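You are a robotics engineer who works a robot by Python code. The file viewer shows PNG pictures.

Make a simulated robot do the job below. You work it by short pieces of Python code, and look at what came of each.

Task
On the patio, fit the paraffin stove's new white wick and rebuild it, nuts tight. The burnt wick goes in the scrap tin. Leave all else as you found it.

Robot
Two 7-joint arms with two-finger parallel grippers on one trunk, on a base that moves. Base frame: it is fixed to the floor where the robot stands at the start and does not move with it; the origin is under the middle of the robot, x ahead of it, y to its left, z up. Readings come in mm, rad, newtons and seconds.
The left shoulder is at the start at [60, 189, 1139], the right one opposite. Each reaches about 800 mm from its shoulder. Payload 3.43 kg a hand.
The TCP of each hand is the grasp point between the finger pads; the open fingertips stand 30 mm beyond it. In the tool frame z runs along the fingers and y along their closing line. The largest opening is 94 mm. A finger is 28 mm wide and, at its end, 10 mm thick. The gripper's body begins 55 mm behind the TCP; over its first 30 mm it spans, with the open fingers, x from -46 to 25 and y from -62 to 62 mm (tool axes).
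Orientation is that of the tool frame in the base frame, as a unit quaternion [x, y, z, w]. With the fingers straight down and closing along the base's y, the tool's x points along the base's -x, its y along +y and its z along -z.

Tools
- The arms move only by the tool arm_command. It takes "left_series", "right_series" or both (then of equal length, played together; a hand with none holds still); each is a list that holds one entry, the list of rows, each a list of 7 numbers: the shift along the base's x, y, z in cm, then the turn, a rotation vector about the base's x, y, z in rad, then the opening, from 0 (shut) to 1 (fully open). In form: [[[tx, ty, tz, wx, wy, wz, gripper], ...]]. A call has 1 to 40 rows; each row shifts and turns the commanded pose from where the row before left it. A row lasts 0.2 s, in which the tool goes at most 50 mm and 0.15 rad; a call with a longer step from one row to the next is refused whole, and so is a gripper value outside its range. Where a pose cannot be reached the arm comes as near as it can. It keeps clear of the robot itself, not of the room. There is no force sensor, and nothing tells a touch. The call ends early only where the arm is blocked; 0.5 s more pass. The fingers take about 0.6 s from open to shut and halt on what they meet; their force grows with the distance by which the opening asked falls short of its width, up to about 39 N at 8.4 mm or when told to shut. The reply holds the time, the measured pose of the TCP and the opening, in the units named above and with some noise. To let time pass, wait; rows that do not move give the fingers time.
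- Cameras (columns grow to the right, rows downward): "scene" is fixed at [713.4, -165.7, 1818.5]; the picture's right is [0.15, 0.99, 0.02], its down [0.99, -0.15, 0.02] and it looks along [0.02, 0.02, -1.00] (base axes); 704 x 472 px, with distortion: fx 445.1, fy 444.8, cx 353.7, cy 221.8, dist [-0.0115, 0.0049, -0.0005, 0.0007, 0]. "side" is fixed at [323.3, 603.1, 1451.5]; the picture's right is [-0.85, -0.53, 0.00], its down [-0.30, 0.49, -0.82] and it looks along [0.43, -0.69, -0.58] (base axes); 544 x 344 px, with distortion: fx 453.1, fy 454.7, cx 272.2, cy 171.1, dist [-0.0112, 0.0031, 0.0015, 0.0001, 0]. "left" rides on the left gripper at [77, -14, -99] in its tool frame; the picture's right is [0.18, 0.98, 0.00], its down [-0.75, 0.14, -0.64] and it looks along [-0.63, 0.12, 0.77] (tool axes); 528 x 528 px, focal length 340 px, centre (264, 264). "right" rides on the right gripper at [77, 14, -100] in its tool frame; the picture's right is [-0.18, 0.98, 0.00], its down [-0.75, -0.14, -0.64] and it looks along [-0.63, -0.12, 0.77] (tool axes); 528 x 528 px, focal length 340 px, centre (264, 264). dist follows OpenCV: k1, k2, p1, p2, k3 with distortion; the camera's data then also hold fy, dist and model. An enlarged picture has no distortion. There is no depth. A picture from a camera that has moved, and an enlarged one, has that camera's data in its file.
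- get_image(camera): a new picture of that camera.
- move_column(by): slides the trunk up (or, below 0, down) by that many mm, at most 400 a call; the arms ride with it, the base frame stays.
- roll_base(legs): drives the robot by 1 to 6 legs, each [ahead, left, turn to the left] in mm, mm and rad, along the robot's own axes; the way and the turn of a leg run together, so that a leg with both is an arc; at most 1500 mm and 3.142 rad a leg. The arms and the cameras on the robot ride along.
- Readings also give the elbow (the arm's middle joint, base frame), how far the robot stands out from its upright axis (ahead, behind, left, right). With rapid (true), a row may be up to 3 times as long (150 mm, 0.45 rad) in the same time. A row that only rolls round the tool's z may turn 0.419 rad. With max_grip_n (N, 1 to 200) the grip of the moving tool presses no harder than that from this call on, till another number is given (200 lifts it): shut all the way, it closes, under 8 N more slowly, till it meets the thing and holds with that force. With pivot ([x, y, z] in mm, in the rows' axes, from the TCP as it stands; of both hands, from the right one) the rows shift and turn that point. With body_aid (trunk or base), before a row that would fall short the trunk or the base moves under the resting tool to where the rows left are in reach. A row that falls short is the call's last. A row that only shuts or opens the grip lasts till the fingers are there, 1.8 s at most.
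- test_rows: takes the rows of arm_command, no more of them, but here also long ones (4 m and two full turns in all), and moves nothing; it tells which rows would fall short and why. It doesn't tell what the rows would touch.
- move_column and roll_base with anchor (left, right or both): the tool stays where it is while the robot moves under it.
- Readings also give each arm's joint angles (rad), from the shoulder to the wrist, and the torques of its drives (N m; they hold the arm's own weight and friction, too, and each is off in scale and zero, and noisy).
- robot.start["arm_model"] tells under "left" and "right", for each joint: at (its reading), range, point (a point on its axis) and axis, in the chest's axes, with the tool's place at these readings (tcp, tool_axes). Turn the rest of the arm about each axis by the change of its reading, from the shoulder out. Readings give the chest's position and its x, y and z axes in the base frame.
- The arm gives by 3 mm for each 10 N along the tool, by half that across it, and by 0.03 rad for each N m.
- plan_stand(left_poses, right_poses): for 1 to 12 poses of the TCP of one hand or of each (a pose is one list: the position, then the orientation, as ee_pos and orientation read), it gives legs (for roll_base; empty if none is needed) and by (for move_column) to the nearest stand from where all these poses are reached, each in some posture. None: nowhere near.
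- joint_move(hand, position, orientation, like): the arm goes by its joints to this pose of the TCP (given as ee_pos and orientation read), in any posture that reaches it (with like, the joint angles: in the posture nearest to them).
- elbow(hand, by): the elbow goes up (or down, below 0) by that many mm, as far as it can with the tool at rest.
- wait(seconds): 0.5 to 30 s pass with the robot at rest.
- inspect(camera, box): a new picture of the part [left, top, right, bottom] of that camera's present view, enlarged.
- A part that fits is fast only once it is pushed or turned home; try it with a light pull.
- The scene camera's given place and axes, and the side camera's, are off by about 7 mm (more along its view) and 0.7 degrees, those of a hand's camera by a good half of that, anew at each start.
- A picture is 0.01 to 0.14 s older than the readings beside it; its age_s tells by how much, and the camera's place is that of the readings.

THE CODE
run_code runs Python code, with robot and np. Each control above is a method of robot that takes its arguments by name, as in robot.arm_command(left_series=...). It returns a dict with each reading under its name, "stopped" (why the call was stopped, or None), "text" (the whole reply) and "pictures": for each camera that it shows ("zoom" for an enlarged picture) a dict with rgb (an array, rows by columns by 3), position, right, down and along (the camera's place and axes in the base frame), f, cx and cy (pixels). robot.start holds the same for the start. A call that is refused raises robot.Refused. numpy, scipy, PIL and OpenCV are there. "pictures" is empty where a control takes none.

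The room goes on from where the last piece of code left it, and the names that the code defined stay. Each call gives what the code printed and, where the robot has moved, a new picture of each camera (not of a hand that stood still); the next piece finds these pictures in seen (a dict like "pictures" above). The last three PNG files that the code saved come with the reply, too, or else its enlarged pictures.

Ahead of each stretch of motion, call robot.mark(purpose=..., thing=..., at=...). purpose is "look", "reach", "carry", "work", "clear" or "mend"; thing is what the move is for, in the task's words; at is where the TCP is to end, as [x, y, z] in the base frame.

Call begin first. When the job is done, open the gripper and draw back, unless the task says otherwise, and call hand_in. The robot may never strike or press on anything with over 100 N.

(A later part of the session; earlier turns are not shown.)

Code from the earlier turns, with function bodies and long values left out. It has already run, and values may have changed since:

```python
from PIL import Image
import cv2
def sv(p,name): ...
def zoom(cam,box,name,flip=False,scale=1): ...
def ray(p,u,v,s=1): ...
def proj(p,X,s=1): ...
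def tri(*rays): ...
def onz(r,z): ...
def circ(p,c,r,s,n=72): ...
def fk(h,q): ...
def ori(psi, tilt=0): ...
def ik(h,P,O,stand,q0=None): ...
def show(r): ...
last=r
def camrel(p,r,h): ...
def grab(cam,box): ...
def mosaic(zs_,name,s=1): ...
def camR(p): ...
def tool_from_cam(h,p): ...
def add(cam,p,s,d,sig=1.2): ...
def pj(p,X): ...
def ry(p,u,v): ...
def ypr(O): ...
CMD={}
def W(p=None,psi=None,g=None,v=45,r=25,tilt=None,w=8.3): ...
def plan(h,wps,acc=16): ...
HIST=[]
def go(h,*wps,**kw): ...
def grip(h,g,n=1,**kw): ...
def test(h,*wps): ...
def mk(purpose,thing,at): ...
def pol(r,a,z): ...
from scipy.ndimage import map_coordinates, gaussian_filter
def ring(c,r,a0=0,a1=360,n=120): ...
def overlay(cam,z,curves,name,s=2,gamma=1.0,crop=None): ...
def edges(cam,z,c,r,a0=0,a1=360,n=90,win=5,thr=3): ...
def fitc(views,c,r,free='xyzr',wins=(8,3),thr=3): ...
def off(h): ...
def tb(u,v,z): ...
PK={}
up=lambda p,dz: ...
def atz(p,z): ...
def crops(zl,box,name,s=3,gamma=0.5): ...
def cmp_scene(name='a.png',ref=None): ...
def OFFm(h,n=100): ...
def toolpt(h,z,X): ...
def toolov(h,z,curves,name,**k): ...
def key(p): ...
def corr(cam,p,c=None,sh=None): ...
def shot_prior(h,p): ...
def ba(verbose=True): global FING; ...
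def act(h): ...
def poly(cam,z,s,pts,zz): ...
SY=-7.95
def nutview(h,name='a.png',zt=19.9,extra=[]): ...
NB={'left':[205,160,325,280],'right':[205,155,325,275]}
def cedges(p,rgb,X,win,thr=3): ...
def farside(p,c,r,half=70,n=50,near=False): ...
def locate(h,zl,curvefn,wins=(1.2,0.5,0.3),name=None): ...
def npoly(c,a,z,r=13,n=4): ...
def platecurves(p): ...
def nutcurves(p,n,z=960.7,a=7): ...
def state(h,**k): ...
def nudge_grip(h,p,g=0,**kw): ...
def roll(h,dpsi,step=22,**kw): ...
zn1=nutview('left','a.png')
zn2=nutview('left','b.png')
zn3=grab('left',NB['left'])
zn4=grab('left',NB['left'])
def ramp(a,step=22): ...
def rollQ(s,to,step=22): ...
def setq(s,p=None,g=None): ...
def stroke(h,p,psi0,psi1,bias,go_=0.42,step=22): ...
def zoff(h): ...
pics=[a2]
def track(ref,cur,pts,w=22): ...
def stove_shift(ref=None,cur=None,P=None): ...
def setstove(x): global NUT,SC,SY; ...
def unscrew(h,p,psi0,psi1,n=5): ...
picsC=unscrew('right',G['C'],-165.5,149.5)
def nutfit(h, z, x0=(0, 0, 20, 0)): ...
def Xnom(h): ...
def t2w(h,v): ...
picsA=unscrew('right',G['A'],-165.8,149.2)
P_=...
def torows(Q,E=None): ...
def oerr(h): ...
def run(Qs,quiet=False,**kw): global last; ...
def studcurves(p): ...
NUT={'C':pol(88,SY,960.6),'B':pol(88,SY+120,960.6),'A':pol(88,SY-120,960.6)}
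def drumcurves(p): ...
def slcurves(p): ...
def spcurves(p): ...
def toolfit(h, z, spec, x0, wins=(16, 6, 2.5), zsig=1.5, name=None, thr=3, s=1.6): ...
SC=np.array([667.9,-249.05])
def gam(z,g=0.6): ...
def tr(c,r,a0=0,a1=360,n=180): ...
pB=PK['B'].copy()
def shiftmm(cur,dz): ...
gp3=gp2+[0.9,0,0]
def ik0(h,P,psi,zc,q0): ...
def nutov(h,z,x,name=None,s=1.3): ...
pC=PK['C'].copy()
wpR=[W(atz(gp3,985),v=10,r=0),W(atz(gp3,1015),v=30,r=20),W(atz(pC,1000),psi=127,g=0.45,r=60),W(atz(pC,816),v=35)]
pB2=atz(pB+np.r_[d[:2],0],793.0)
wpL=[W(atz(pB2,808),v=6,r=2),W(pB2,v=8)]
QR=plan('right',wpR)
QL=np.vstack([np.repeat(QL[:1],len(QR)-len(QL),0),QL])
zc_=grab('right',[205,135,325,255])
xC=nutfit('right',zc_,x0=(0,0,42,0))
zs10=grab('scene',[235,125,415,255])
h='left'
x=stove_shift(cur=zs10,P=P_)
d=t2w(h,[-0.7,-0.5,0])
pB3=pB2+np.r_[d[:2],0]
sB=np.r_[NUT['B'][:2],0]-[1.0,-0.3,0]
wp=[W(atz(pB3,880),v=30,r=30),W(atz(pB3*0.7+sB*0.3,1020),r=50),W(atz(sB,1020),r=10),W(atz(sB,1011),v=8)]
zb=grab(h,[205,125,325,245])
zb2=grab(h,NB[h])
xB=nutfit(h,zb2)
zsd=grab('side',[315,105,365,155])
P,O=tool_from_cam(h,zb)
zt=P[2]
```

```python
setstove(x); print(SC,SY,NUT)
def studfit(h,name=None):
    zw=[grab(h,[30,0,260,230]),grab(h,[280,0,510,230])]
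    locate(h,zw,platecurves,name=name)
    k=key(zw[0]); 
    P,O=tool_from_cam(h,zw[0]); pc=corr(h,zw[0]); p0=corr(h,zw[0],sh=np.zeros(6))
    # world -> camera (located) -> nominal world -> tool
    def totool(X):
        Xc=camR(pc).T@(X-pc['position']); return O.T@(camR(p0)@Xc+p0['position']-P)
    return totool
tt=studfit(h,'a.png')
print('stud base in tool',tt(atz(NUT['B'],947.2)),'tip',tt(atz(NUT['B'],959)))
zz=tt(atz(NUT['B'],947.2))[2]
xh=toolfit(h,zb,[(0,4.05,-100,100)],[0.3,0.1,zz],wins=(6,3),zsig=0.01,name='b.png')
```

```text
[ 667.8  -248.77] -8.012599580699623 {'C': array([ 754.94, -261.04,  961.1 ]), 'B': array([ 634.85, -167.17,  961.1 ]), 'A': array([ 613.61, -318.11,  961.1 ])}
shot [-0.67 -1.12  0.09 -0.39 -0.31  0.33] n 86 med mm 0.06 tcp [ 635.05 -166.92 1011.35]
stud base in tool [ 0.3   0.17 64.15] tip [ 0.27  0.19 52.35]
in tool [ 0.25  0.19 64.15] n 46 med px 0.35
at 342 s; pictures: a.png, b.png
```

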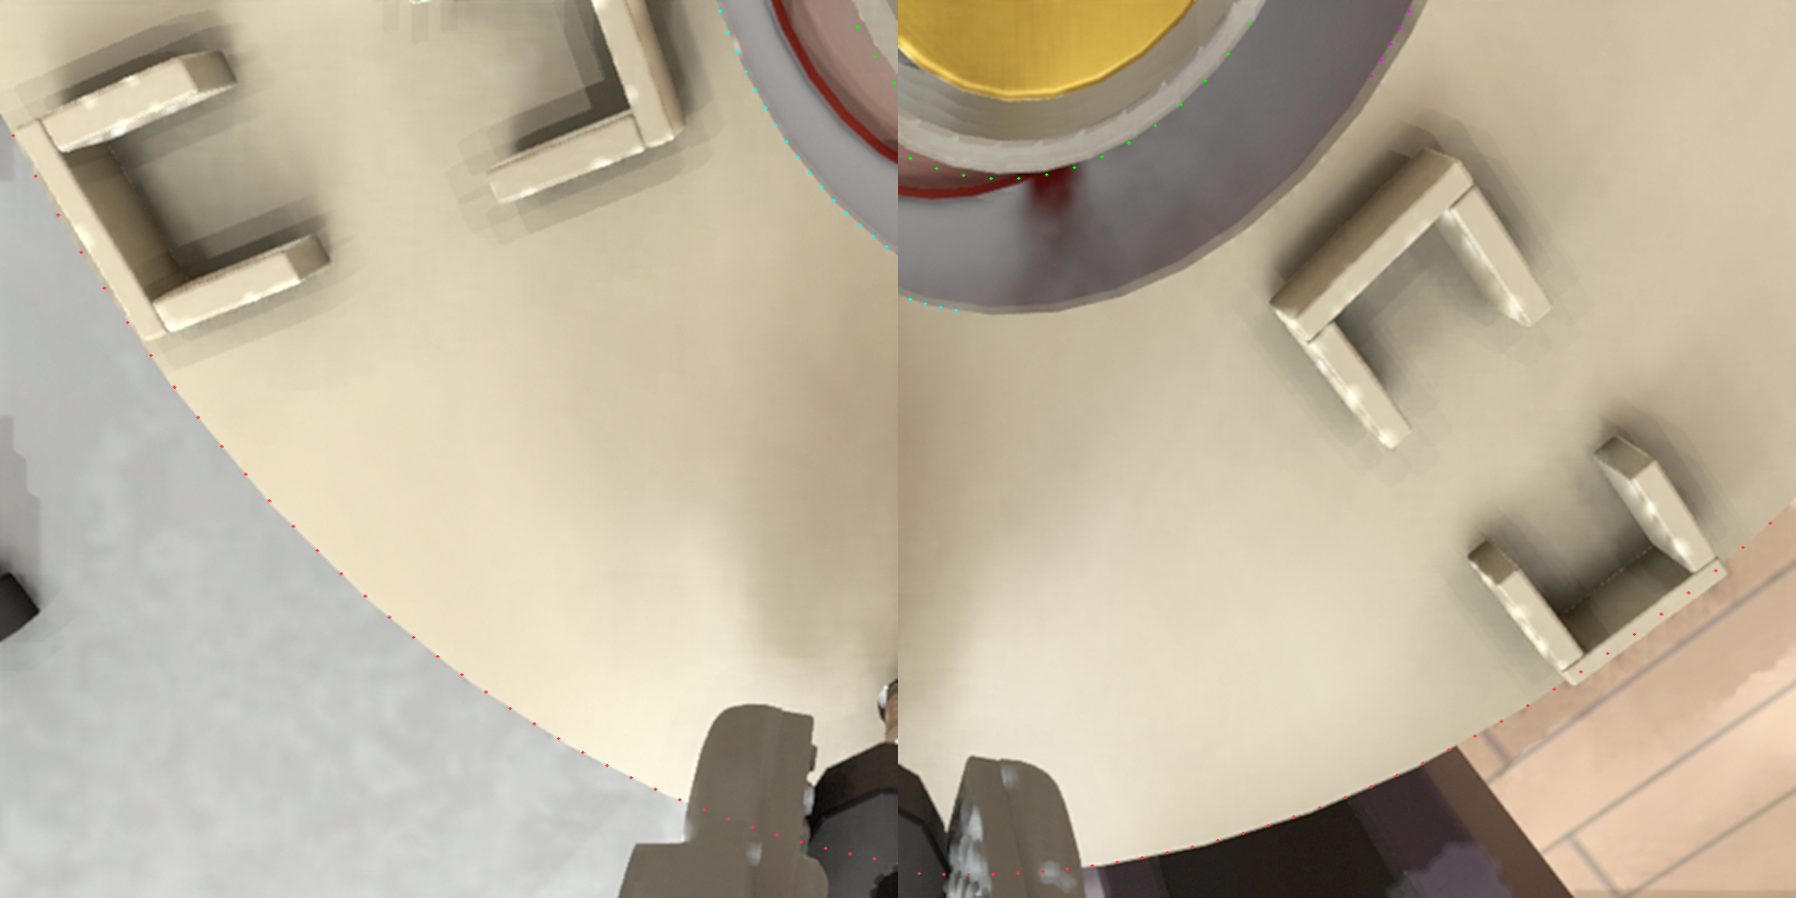

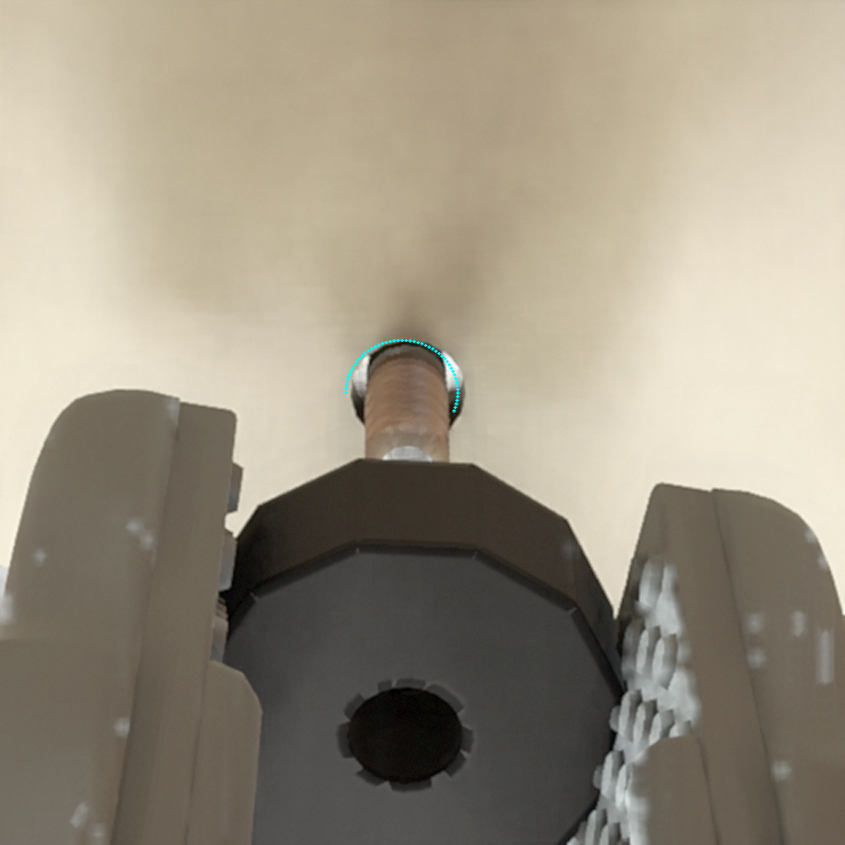

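```python
d=t2w(h,[0.6,0.1,0]); sB2=sB+np.r_[d[:2],0]
go(h,W(atz(sB2,996),v=7,r=1),W(atz(sB2,984),v=3))
zb2=grab(h,NB[h]); xB=nutfit(h,zb2)
tt=studfit(h); print('stud tip in tool',tt(atz(NUT['B'],959)))
zsd=grab('side',[315,105,365,155]); mosaic([zb2],'a.png',s=1.3); mosaic([zsd],'b.png',s=1.5)
```

```text
left cmd [ 633.84 -167.68  984.  ] 114.0 | meas-cmd [1.78 0.75 0.82] oerr [-0.07 -0.2  -0.16] w 23.3 
    q [-0.68  0.63  0.39  1.83  0.    0.29  2.92] tq [ -0.5  -13.28  -6.12  -1.93   0.09  -0.31   0.13] cz 1259.3 t 343.3
nut in tool [-0.26  0.   20.14 22.56] inl 37
shot [-1.78 -0.7   1.37 -0.85 -0.62  0.14] n 61 med mm 0.06 tcp [ 635.1  -166.5   984.59]
stud tip in tool [ 0.6   0.47 25.59]
at 343 s; pictures: scene, left, side, a.png, b.png
```

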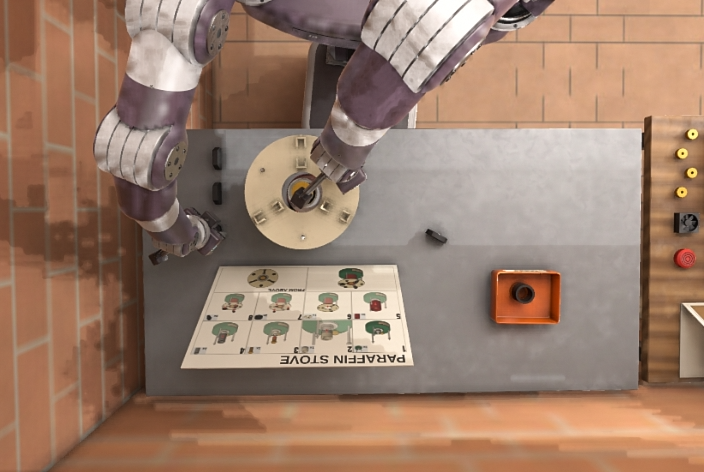

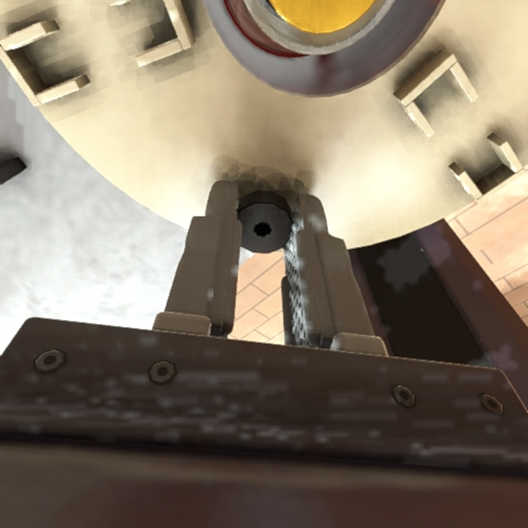

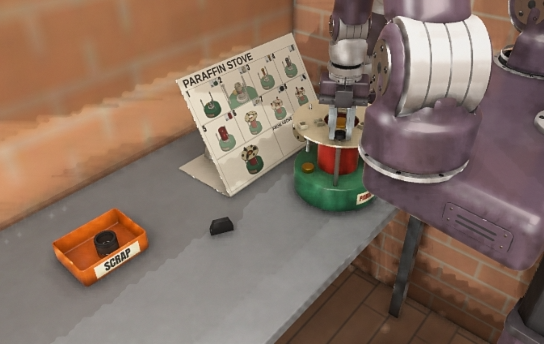

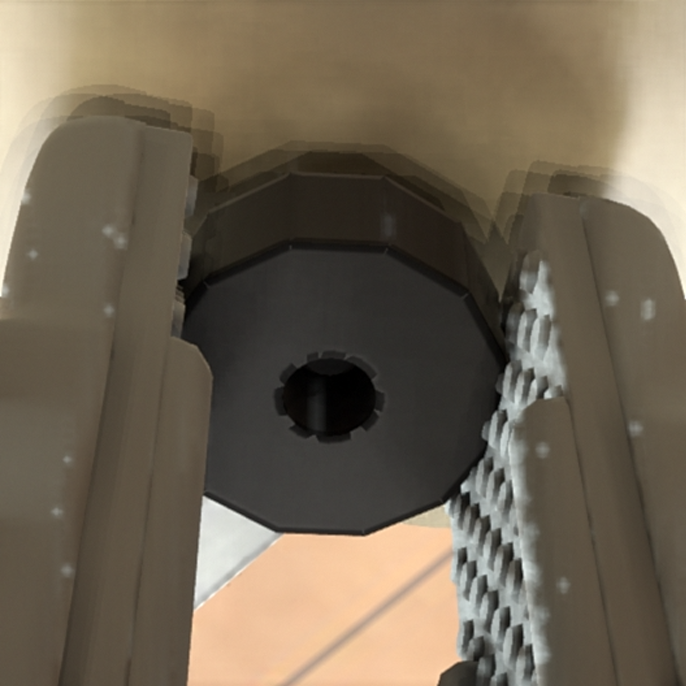

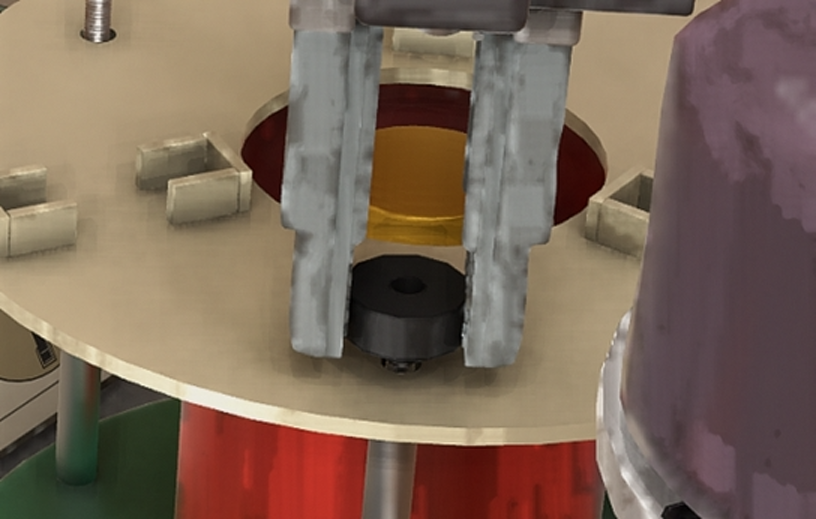

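```python
d=t2w(h,[0.6,0.45,0]); sB3=sB2+np.r_[d[:2],0]
def turn(h,p0,dz,psi1,step=22):
    Q=[state(h)]
    if np.linalg.norm(np.array(p0)-CMD[h]['p'])>0.05: Q.append(setq(Q[-1],p=p0))
    R_=rollQ(Q[-1],psi1,step); a0=Q[-1][3]
    for q in R_: q[2]+=dz*(q[3]-a0)/(psi1-a0)
    return run({h:np.array(Q+R_)})
mk('work','nut',atz(sB3,981))
turn(h,atz(sB3,982.3),-0.9,-201)
def nutstate(h,n,name=None):
    z=grab(h,NB[h]); x=nutfit(h,z); tt=studfit(h); t=tt(atz(NUT[n],959))
    print('  stud tip in tool',t.round(2),' nut top z',round(959+t[2]-x[2],2))
    return z,x,t
z_,x_,t_=nutstate(h,'B')
zsd2=grab('side',[315,105,365,155]); mosaic([z_],'a.png',s=1.3); mosaic([zsd,zsd2],'b.png',s=1.2)
```

```text
left cmd [ 633.68 -168.42  981.4 ] -201.0 | meas-cmd [0.97 0.83 2.59] oerr [ 0.08 -0.17 -0.2 ] w 23.3 
    q [-0.68  0.63  0.44  1.79  0.    0.29 -2.58] tq [ -0.94 -11.01  -5.05  -1.99   0.31  -0.33   0.1 ] cz 1264.9 t 347.5
nut in tool [-1.2   0.2  21.36 22.62] inl 43
shot [-5.14 -0.65  1.11  1.57  1.37  0.  ] n 105 med mm 0.06 tcp [ 635.87 -166.7   984.48]
  stud tip in tool [-0.76  0.69 25.49]  nut top z 963.13
at 347 s; pictures: scene, left, side, a.png, b.png
```

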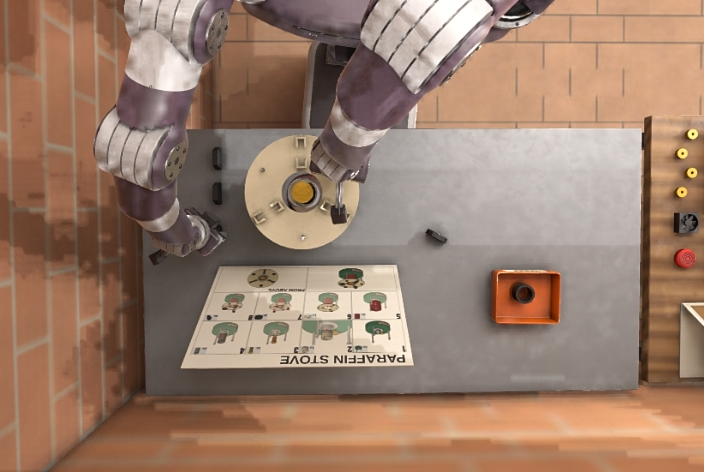

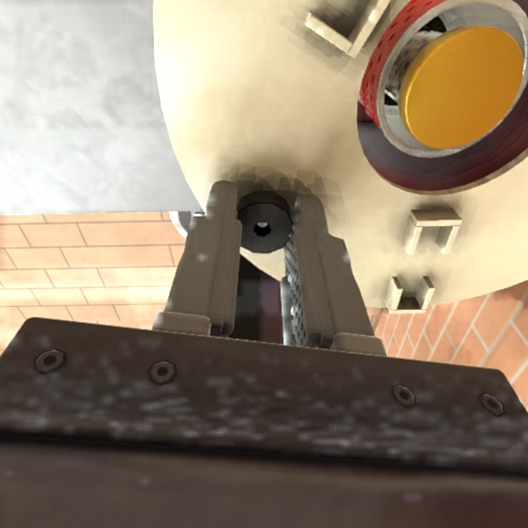

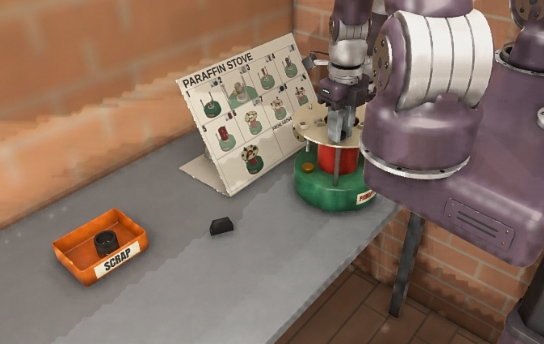

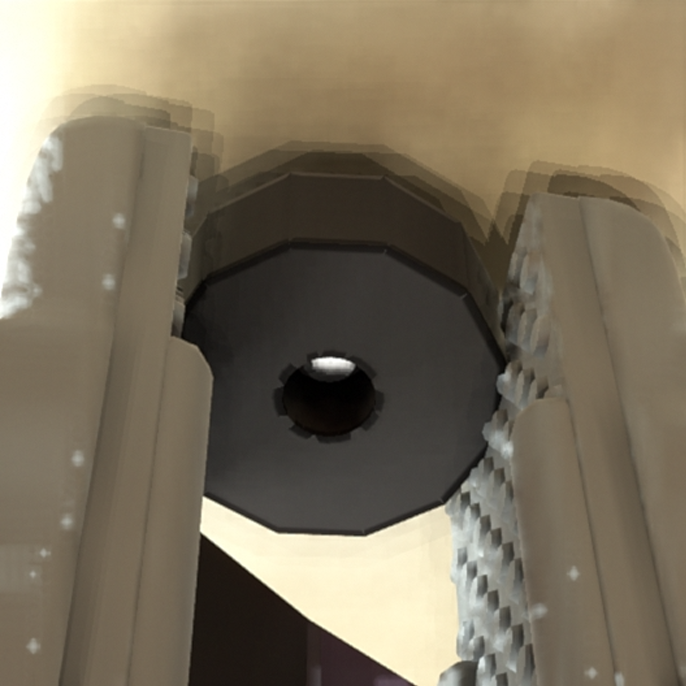

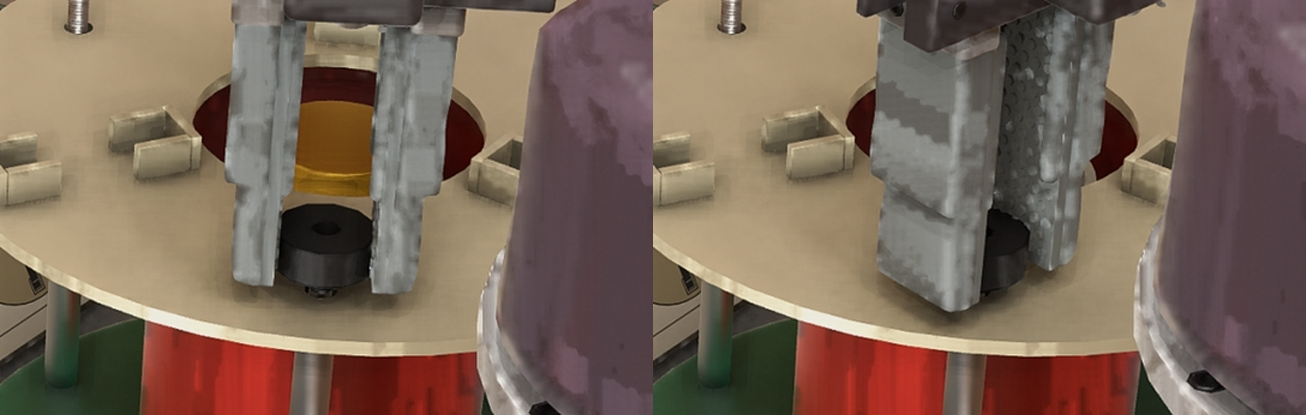

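```python
def flat(L):
    out=[]
    for x in L:
        if isinstance(x,(list,tuple)): out+=flat(x)
        else: out.append(x)
    return out
def bore(z,g=0.5,c=(253,303)):
    im=z['rgb'][c[1]-65:c[1]+65,c[0]-65:c[0]+65]
    return cv2.resize((255*(im/255.)**g).astype(np.uint8),None,fx=2,fy=2,interpolation=cv2.INTER_CUBIC)
LB=[zn1,zn2,zn3,zn4]+flat(pics); print(len(LB),[round(z['f']) for z in LB],len(flat(picsC)),len(flat(picsA)))
L=LB+[zb2,z_]
ims=[bore(z) for z in L]
while len(ims)%6: ims.append(ims[0]*0)
Image.fromarray(np.vstack([np.hstack(ims[i:i+6]) for i in range(0,len(ims),6)])).save('a.png')
for i,(hh,c,r,p) in enumerate(HIST):
    if hh=='left' and abs(c['p'][0]-635)<4 and abs(c['p'][1]+166)<5: print(i,c['p'].round(1),round(c['psi']),c['g'],'z',round((tool_from_cam(hh,p)[0][2]+r['left_ee_pos'][2])/2,1),r['left_gripper_width'],np.array(r['left_joint torques'])[[1,2,3,6]],r['clock'])
```

```text
6 [1495, 1495, 1495, 1495, 1495, 1495] 5 5
17 [ 635.1 -164.6  982.9] -203 0.45 z 982.1 41.9 [-13.55  -6.73  -1.87   0.12] 38.3
18 [ 636.2 -165.   982.9] -203 0.0 z 982.0 23.8 [-13.4   -6.71  -1.94   0.08] 39.0
19 [ 636.2 -165.   982.9] -158 0.0 z 982.1 23.7 [-14.53  -7.4   -2.17   0.07] 40.6
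20 [ 636.2 -165.   982.9] 97 0.0 z 982.7 23.5 [-12.72  -6.32  -1.19  -0.01] 43.8
21 [ 636.2 -165.   985.9] 97 0.0 z 982.7 23.5 [-16.54  -7.89  -1.4    0.02] 44.3
22 [ 636.2 -165.   983.2] -198 0.0 z 982.1 24.8 [-13.94  -8.15  -2.94   0.03] 48.9
23 [ 636.2 -165.   985.7] 114 0.0 z 983.0 24.8 [-16.52  -9.79  -4.19   0.12] 53.0
24 [ 636.2 -165.   984.2] -216 0.0 z 983.3 23.4 [-14.2   -7.65  -2.18   0.03] 57.7
25 [ 636.2 -165.   986.9] 114 0.0 z 983.8 23.3 [-15.5   -9.34  -3.99   0.07] 61.7
26 [ 636.2 -165.   985.3] -201 0.0 z 984.1 23.3 [-13.83  -7.6   -2.34   0.14] 66.4
27 [ 636.2 -165.   988. ] 114 0.0 z 985.3 23.3 [-15.6   -9.24  -4.03   0.12] 70.4
28 [ 636.2 -165.   986.3] -201 0.0 z 985.7 23.3 [-13.23  -7.44  -1.99   0.06] 75.2
29 [ 636.2 -165.   989. ] 114 0.0 z 987.3 23.3 [-12.83  -7.62  -2.56   0.05] 79.4
30 [ 636.2 -165.  1013. ] 114 0.0 z 1012.1 23.3 [-12.67  -7.98  -2.45   0.08] 80.8
129 [ 633.7 -167.1 1011. ] 114 0.0 z 1011.4 23.3 [-14.07  -7.24  -1.92   0.1 ] 341.7
130 [ 633.8 -167.7  984. ] 114 0.0 z 984.8 23.3 [-13.28  -6.12  -1.93   0.13] 343.3
131 [ 633.7 -168.4  981.4] -201 0.0 z 984.0 23.3 [-11.01  -5.05  -1.99   0.1 ] 347.5
at 347 s; pictures: a.png
```

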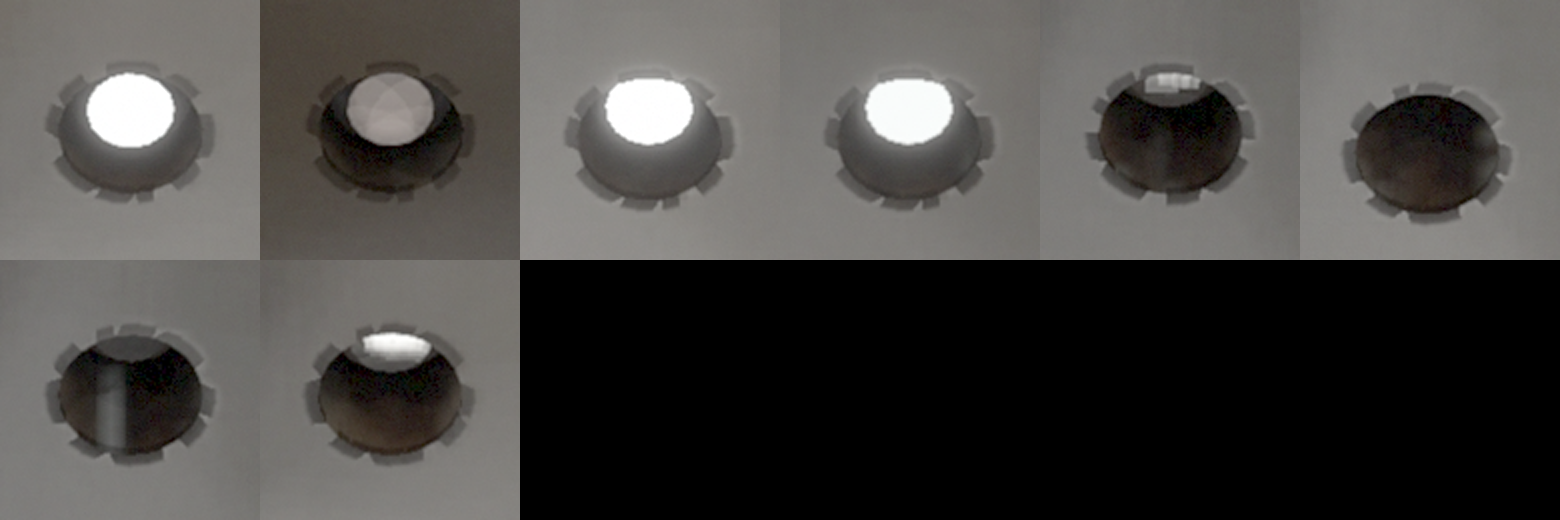

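```python
def rewind(h,p,psi0,go_=0.42):
    Q=[state(h)]
    Q.append(setq(Q[-1],g=go_)); 
    R_=rollQ(Q[-1],psi0,23.8); Q.append(setq(Q[-1],p=p)); R_=rollQ(Q[-1],psi0,23.8)
    return run({h:np.array(Q+R_)})
def centre(h,ztop):
    z=grab(h,NB[h]); x=nutfit(h,z)
    za=CMD[h]['p'][2]+zoff(h)-ztop
    zz=0.5*(za+x[2]); xx=x[0]+(x[2]-zz)*77/119
    print('  z by arm',round(za,2),'-> xy',round(xx,2),round(x[1],2),'ang',round((x[3]+15)%30-15,1))
    return z,np.array([xx,x[1],zz,x[3]])
def gripturn(h,p,bias,dz,psi1,step=22):
    Q=[state(h)]
    if np.linalg.norm(np.array(p)-CMD[h]['p'])>0.25: Q.append(setq(Q[-1],p=p))
    Q.append(setq(Q[-1],g=0)); a0=Q[-1][3]
    R_=rollQ(Q[-1],psi1,step)
    for i,q in enumerate(R_): q[2]+=bias*min(1,(i+1)/2)+dz*(q[3]-a0)/(psi1-a0)
    return run({h:np.array(Q+R_)})
cB=np.array([633.6,-168.0,983.3])
rewind(h,cB,114)
zo,xo=centre(h,964.2)
mosaic([zo],'a.png')
```

```text
left cmd [ 633.6 -168.   983.3] 114.0 | meas-cmd [ 1.51 -0.18  1.32] oerr [-0.13 -0.24 -0.48] w 39.1 
    q [-0.69  0.6   0.49  1.76  0.    0.29  2.93] tq [ -0.23 -13.23  -7.22  -1.99   0.08   0.01   0.03] cz 1265.1 t 351.7
nut in tool [-0.63 -0.44 19.47  8.01] inl 40
  z by arm 20.42 -> xy -0.94 -0.44 ang 8.0
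at 352 s; pictures: scene, left, side, a.png
```

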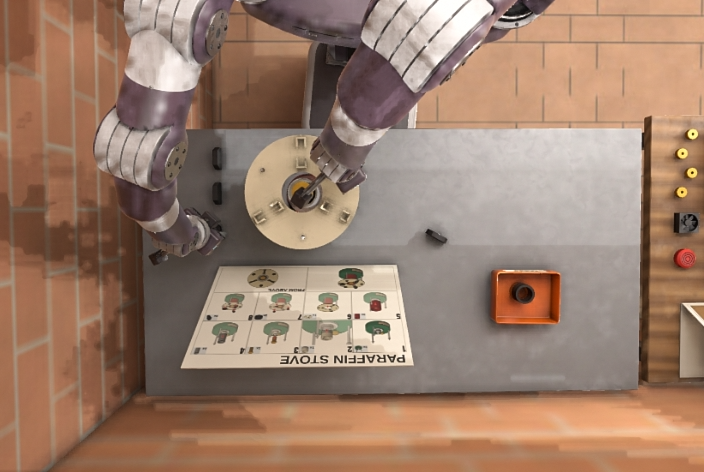

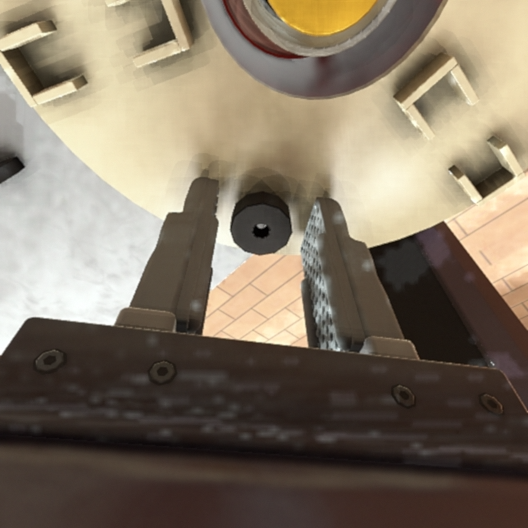

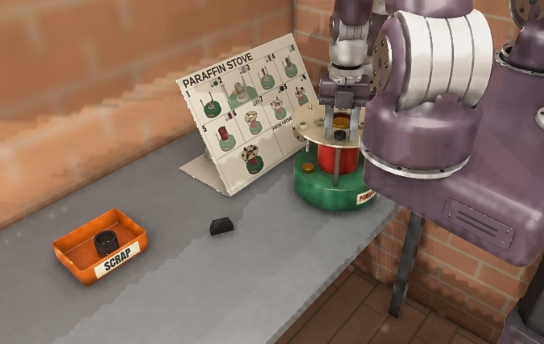

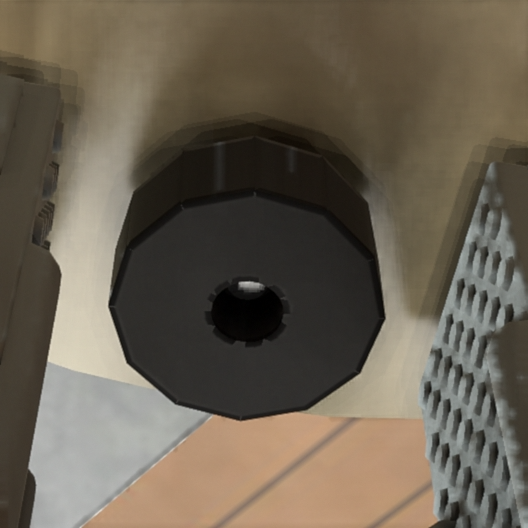

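```python
def recentre(h,xo,k=0.75):
    d=t2w(h,[xo[0]*k,xo[1]*k,0]); return CMD[h]['p']+np.r_[d[:2],0]
cB=recentre(h,xo)
gripturn(h,cB,-0.6,-0.9,-201)
e2=grab(h,NB[h])
cB=atz(cB,982.4)
rewind(h,cB,114)
zo,xo=centre(h,963.3)
Image.fromarray(np.hstack([bore(z) for z in (zn1,z_,e2,zo)])).save('a.png')
```

```text
left cmd [ 633.62 -167.22  981.8 ] -201.0 | meas-cmd [ 1.21 -0.22  1.39] oerr [-0.17 -0.19  0.06] w 23.0 
    q [-0.68  0.58  0.53  1.74  0.01  0.29 -2.59] tq [ -0.13 -11.62  -5.83  -1.15   0.06   0.14   0.01] cz 1265.0 t 356.1
left cmd [ 633.62 -167.22  982.4 ] 114.0 | meas-cmd [ 0.5  -0.25  0.16] oerr [ 0.12 -0.24 -0.41] w 39.1 
    q [-0.69  0.57  0.55  1.72 -0.01  0.3   2.94] tq [ -0.09 -13.98  -7.12  -2.     0.05  -0.1    0.11] cz 1265.1 t 360.3
nut in tool [-0.68  0.   19.39 22.26] inl 39
  z by arm 19.26 -> xy -0.64 0.0 ang -7.7
at 360 s; pictures: scene, side, a.png
```

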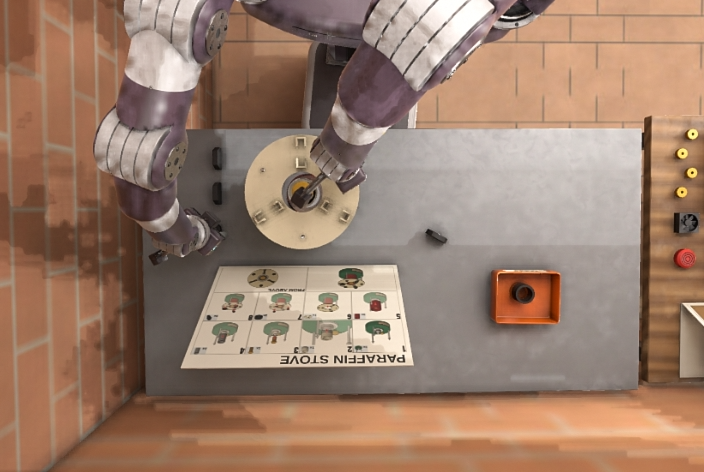

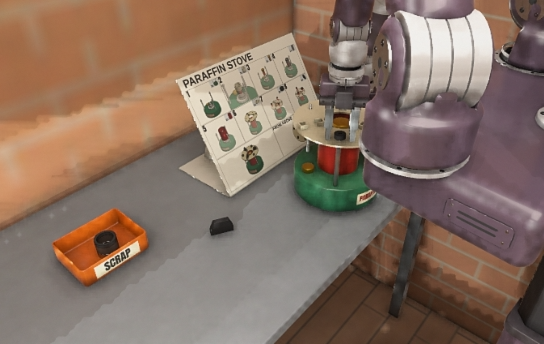

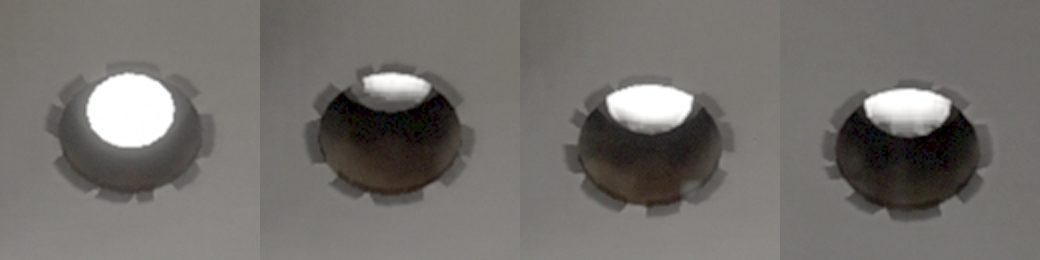

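```python
def gap(z):
    g=(z['rgb'].astype(float)/255).mean(2)**0.5*255
    sub=gaussian_filter(g,1.0)
    # bright stud tip: find its centre column, then the two edges below it
    r0,r1,c0,c1=245,360,205,310
    m=sub[r0:r1,c0:c1]; th=(m.max()+np.median(m))/2
    ys,xs=np.nonzero(m>th); cx=int(round(xs.mean()))+c0; y0=ys.min()+r0
    pr=gaussian_filter(g[:,cx-5:cx+6].mean(1),0.7); dpr=np.gradient(pr)
    seg=np.arange(int(ys.mean())+r0,ys.max()+r0+12); 
    def sp(i,a): return i+(a[i-1]-a[i+1])/(2*(a[i-1]-2*a[i]+a[i+1]))
    i=seg[np.argmin(dpr[seg])]; e1=sp(i,dpr)
    seg2=np.arange(y0+50,y0+66); j=seg2[np.argmax(dpr[seg2])]; e2=sp(j,dpr)
    return round(2*(e2-e1),1)
print([gap(z) for z in (zn1,zn2,zn3,zn4,z_,e2,zo)],[gap(z) for z in flat(picsC)[:4]],[gap(z) for z in flat(picsA)[:4]])
cB=atz(recentre(h,xo,0.6),982.4)
gripturn(h,cB,-0.6,-0.9,-201)
e3=grab(h,NB[h])
cB=atz(cB,981.9)
rewind(h,cB,114)
zo,xo=centre(h,962.5)
print(gap(e3),gap(zo))
Image.fromarray(np.hstack([bore(z) for z in (zn1,e2,e3,zo)])).save('a.png')
```

```text
[np.float64(46.7), np.float64(47.9), np.float64(65.7), np.float64(66.2), np.float64(103.8), np.float64(73.5), np.float64(84.3)] [np.float64(43.8), np.float64(64.1), np.float64(72.2), np.float64(95.7)] [np.float64(43.8), np.float64(66.3), np.float64(63.2), np.float64(72.0)]
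left cmd [ 633.46 -166.87  980.9 ] -201.0 | meas-cmd [ 1.44 -0.05  0.82] oerr [ 0.14 -0.27  0.1 ] w 22.9 
    q [-0.68  0.56  0.58  1.7   0.    0.31 -2.58] tq [ -0.15 -12.41  -6.75  -1.86   0.08   0.25   0.15] cz 1265.1 t 364.7
left cmd [ 633.46 -166.87  981.9 ] 114.0 | meas-cmd [ 2.2   0.22 -0.14] oerr [ 0.07 -0.32 -0.4 ] w 39.2 
    q [-0.69  0.55  0.59  1.69 -0.01  0.31  2.94] tq [ -0.53 -13.44  -7.3   -2.25   0.04  -0.05   0.1 ] cz 1265.1 t 368.9
nut in tool [-0.09  0.46 19.15  8.49] inl 40
  z by arm 19.26 -> xy -0.12 0.46 ang 8.5
62.9 63.0
at 369 s; pictures: scene, side, a.png
```

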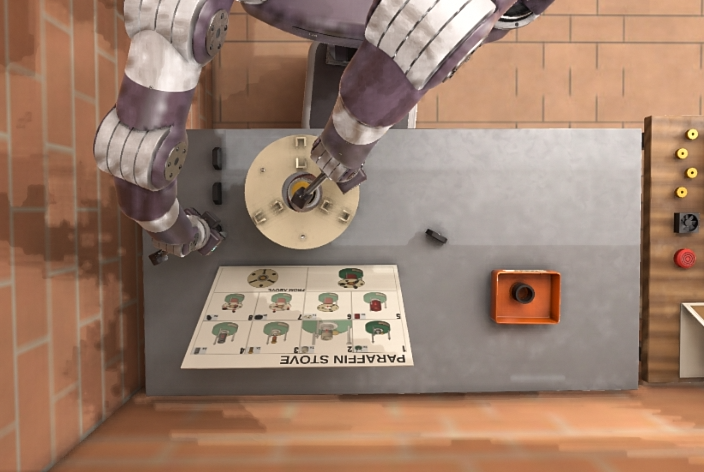

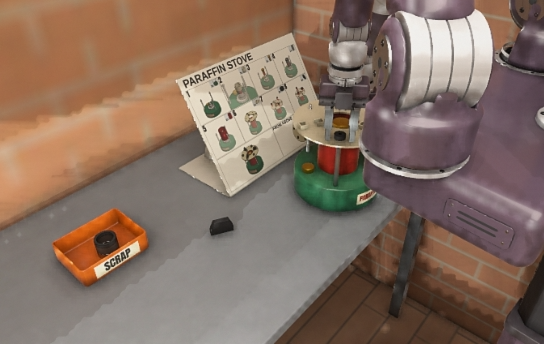

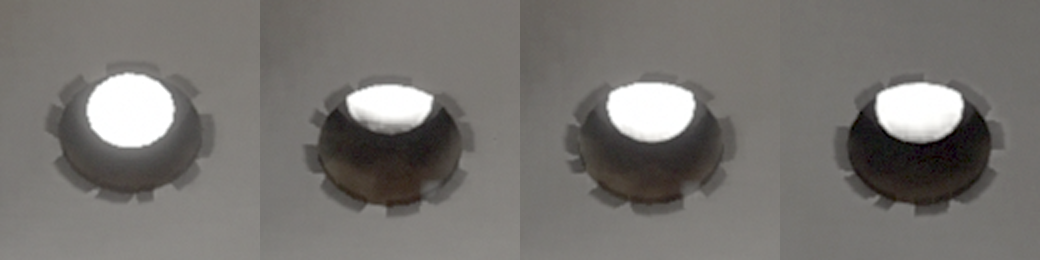

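```python
cB=atz(recentre(h,xo,0.6),981.9)
gripturn(h,cB,-0.6,-0.9,-201)
e4=grab(h,NB[h]); x4_=nutfit(h,e4)
print(gap(e4))
Image.fromarray(np.hstack([bore(z) for z in (zn1,zn2,zn3,e3,e4)])).save('a.png')
x=stove_shift(P=P_)
```

```text
left cmd [ 633.18 -166.91  980.4 ] -201.0 | meas-cmd [1.46 0.32 0.79] oerr [ 0.09 -0.18 -0.23] w 23.1 
    q [-0.68  0.54  0.61  1.68 -0.    0.31 -2.57] tq [  0.41 -12.    -6.43  -1.87   0.05   0.19   0.08] cz 1265.1 t 373.3
nut in tool [-0.1   0.01 19.22  8.03] inl 38
52.2
stove shift [-1.1  -1.59] deg -0.01 q [0.92 0.96 0.87 0.52 0.91 0.92] res 0.21
at 373 s; pictures: scene, left, side, a.png
```

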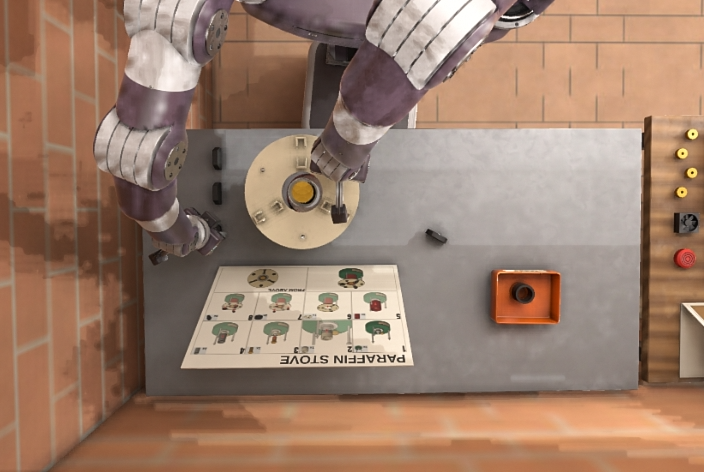

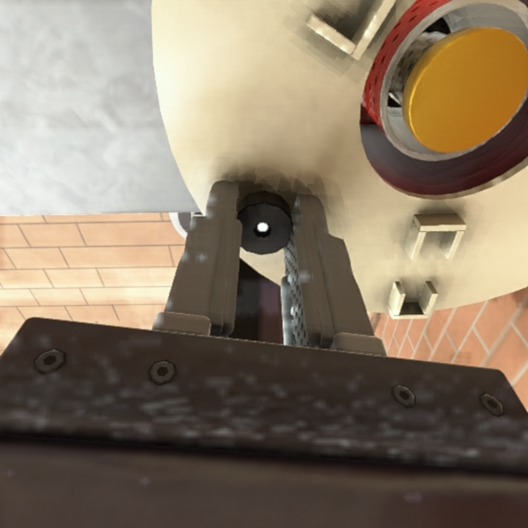

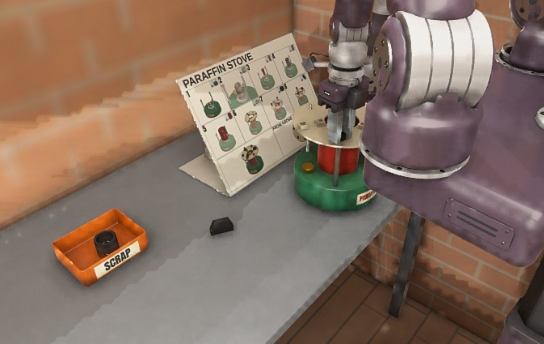

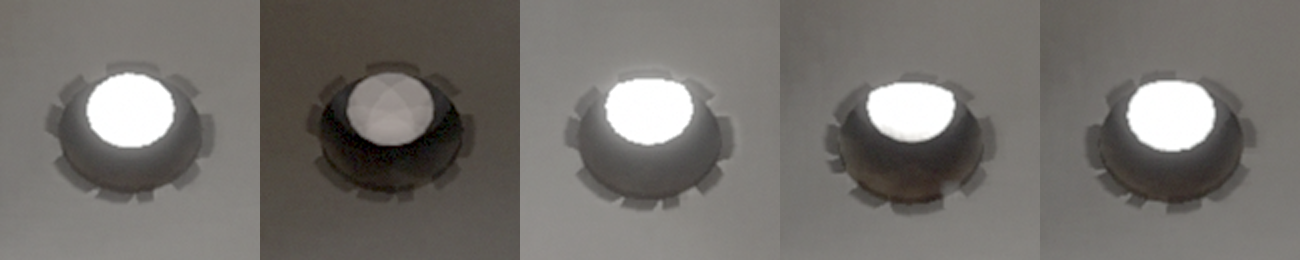

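```python
cB=atz(cB,981.2)
rewind(h,cB,69)
zo,xo=centre(h,961.6)
cB=atz(recentre(h,xo,0.6),981.2)
gripturn(h,cB,-0.5,-0.45,-91)
def tstate(h):
    z=grab(h,NB[h]); x=nutfit(h,z); s=stove_shift(P=P_)
    print('   psi',CMD[h]['psi'],'tq7',last[h+'_joint torques'][6],'oerr',np.degrees(oerr(h)).round(2),'w',last[h+'_gripper_width'],'ang',round((x[3]+15)%30-15,1),'gap',gap(z))
    return z,x,s
e5,x5_,s5=tstate(h)
Image.fromarray(np.hstack([bore(z) for z in (zn1,zn2,e4,e5)])).save('a.png')
```

```text
left cmd [ 633.18 -166.91  981.2 ] 69.0 | meas-cmd [ 2.85  0.26 -0.39] oerr [-0.23  0.   -0.29] w 39.2 
    q [-0.68  0.54  0.62  1.67  0.01  0.31  2.13] tq [ -0.66 -13.61  -7.21  -2.15   0.01   0.05   0.04] cz 1265.1 t 377.1
nut in tool [ 0.16  0.24 18.77  7.95] inl 44
  z by arm 19.21 -> xy 0.02 0.24 ang 8.0
left cmd [ 633.18 -166.91  980.25] -91.0 | meas-cmd [ 2.08  0.13 -0.32] oerr [ 0.08 -0.11 -0.05] w 23.5 
    q [-0.68  0.53  0.63  1.67  0.01  0.31 -0.67] tq [ -0.05 -11.94  -6.38  -1.58   0.04   0.21   0.03] cz 1265.1 t 379.9
nut in tool [ 0.03  0.08 18.97  8.74] inl 36
stove shift [-1.01 -1.5 ] deg -0.03 q [0.91 0.94 0.93 0.97 0.9  0.93] res 0.11
   psi -91.00000000000003 tq7 0.03 oerr [ 0.08 -0.11 -0.05] w 23.5 ang 8.7 gap 33.9
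at 380 s; pictures: scene, left, side, a.png
```

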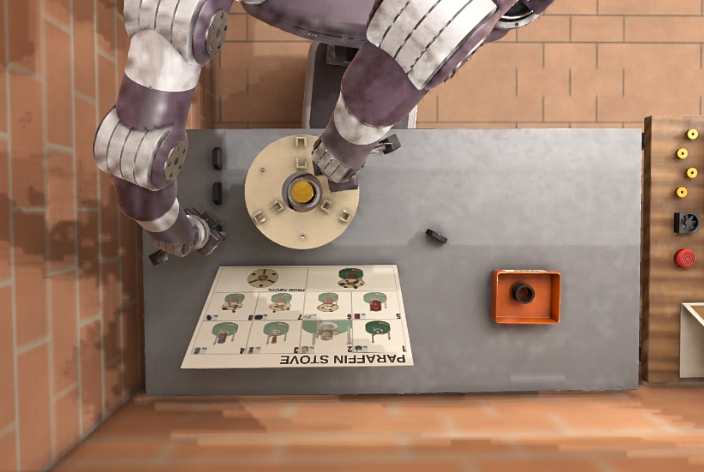

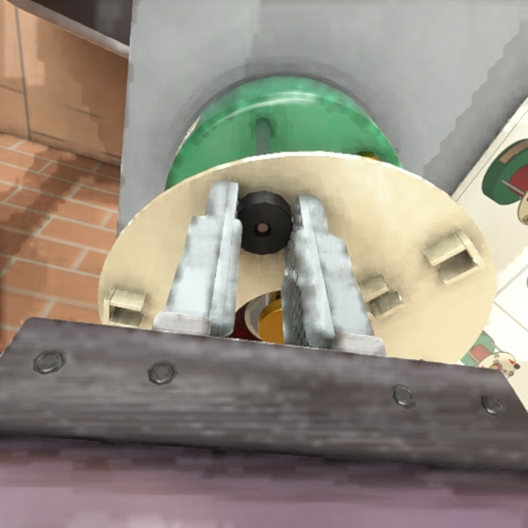

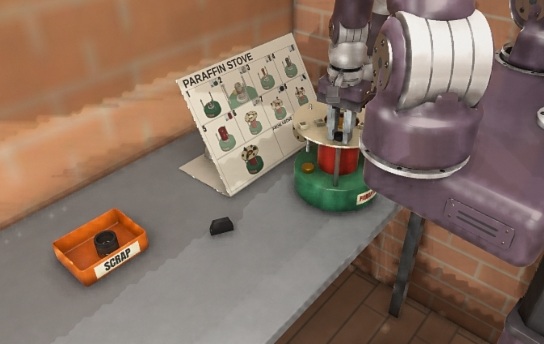

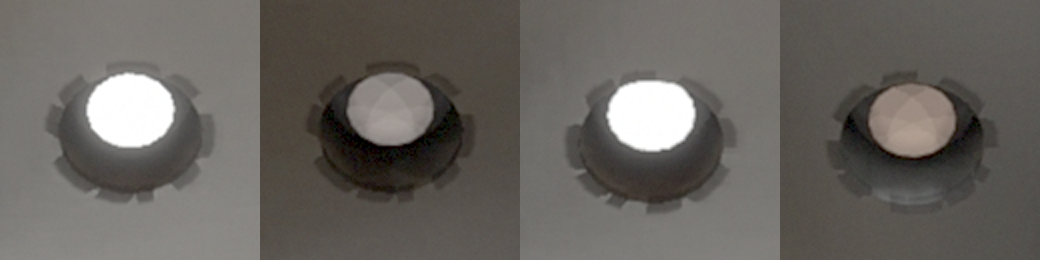

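```python
turn(h,CMD[h]['p'],0,-116,step=14)
e6,x6_,s6=tstate(h)
Image.fromarray(np.hstack([bore(z) for z in (zn1,zn2,e5,e6)])).save('a.png')
```

```text
left cmd [ 633.18 -166.91  980.25] -116.0 | meas-cmd [1.84 0.2  0.54] oerr [ 0.06 -0.12 -0.01] w 23.5 
    q [-0.68  0.53  0.63  1.66  0.01  0.31 -1.1 ] tq [ -0.1  -12.27  -5.98  -1.48  -0.16   0.12  -0.08] cz 1265.1 t 381.1
nut in tool [ 0.1   0.04 18.88  7.8 ] inl 40
stove shift [-1.03 -1.5 ] deg -0.04 q [0.91 0.94 0.93 0.97 0.93 0.94] res 0.12
   psi -116.0 tq7 -0.08 oerr [ 0.06 -0.12 -0.01] w 23.5 ang 7.8 gap 56.9
at 381 s; pictures: scene, left, side, a.png
```

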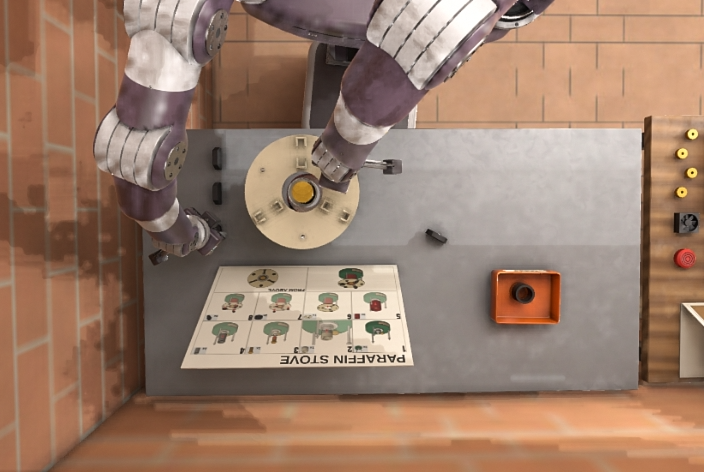

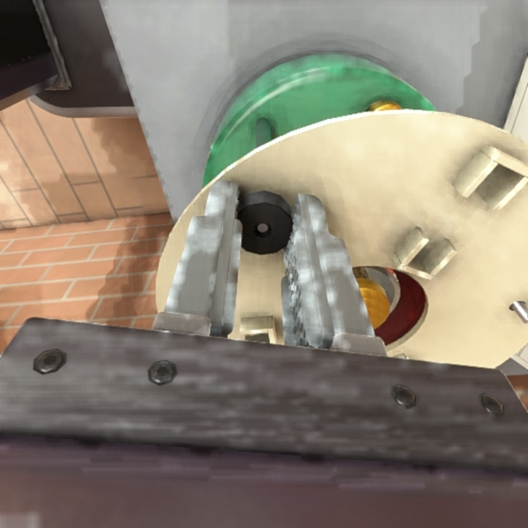

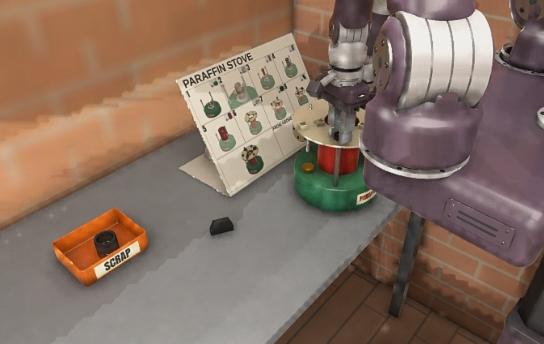

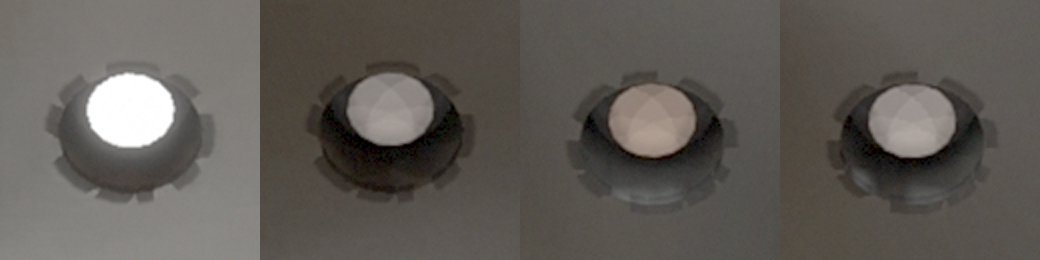

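```python
turn(h,CMD[h]['p'],0,-131,step=10)
e7,x7_,s7=tstate(h)
Image.fromarray(np.hstack([bore(z) for z in (zn1,zn2,e6,e7)])).save('a.png'); mosaic([e6,e7],'b.png')
```

```text
left cmd [ 633.18 -166.91  980.25] -131.0 | meas-cmd [1.12 0.75 0.12] oerr [ 0.16 -0.18 -0.33] w 23.5 
    q [-0.68  0.53  0.64  1.66  0.01  0.31 -1.36] tq [ -0.1  -12.85  -6.03  -0.71  -0.09   0.08  -0.21] cz 1265.1 t 382.0
nut in tool [ 0.24  0.03 18.65  7.98] inl 40
stove shift [-1.03 -1.51] deg -0.04 q [0.9  0.94 0.94 0.97 0.92 0.94] res 0.13
   psi -131.0 tq7 -0.21 oerr [ 0.16 -0.18 -0.33] w 23.5 ang 8.0 gap 56.9
at 382 s; pictures: scene, left, side, a.png, b.png
```

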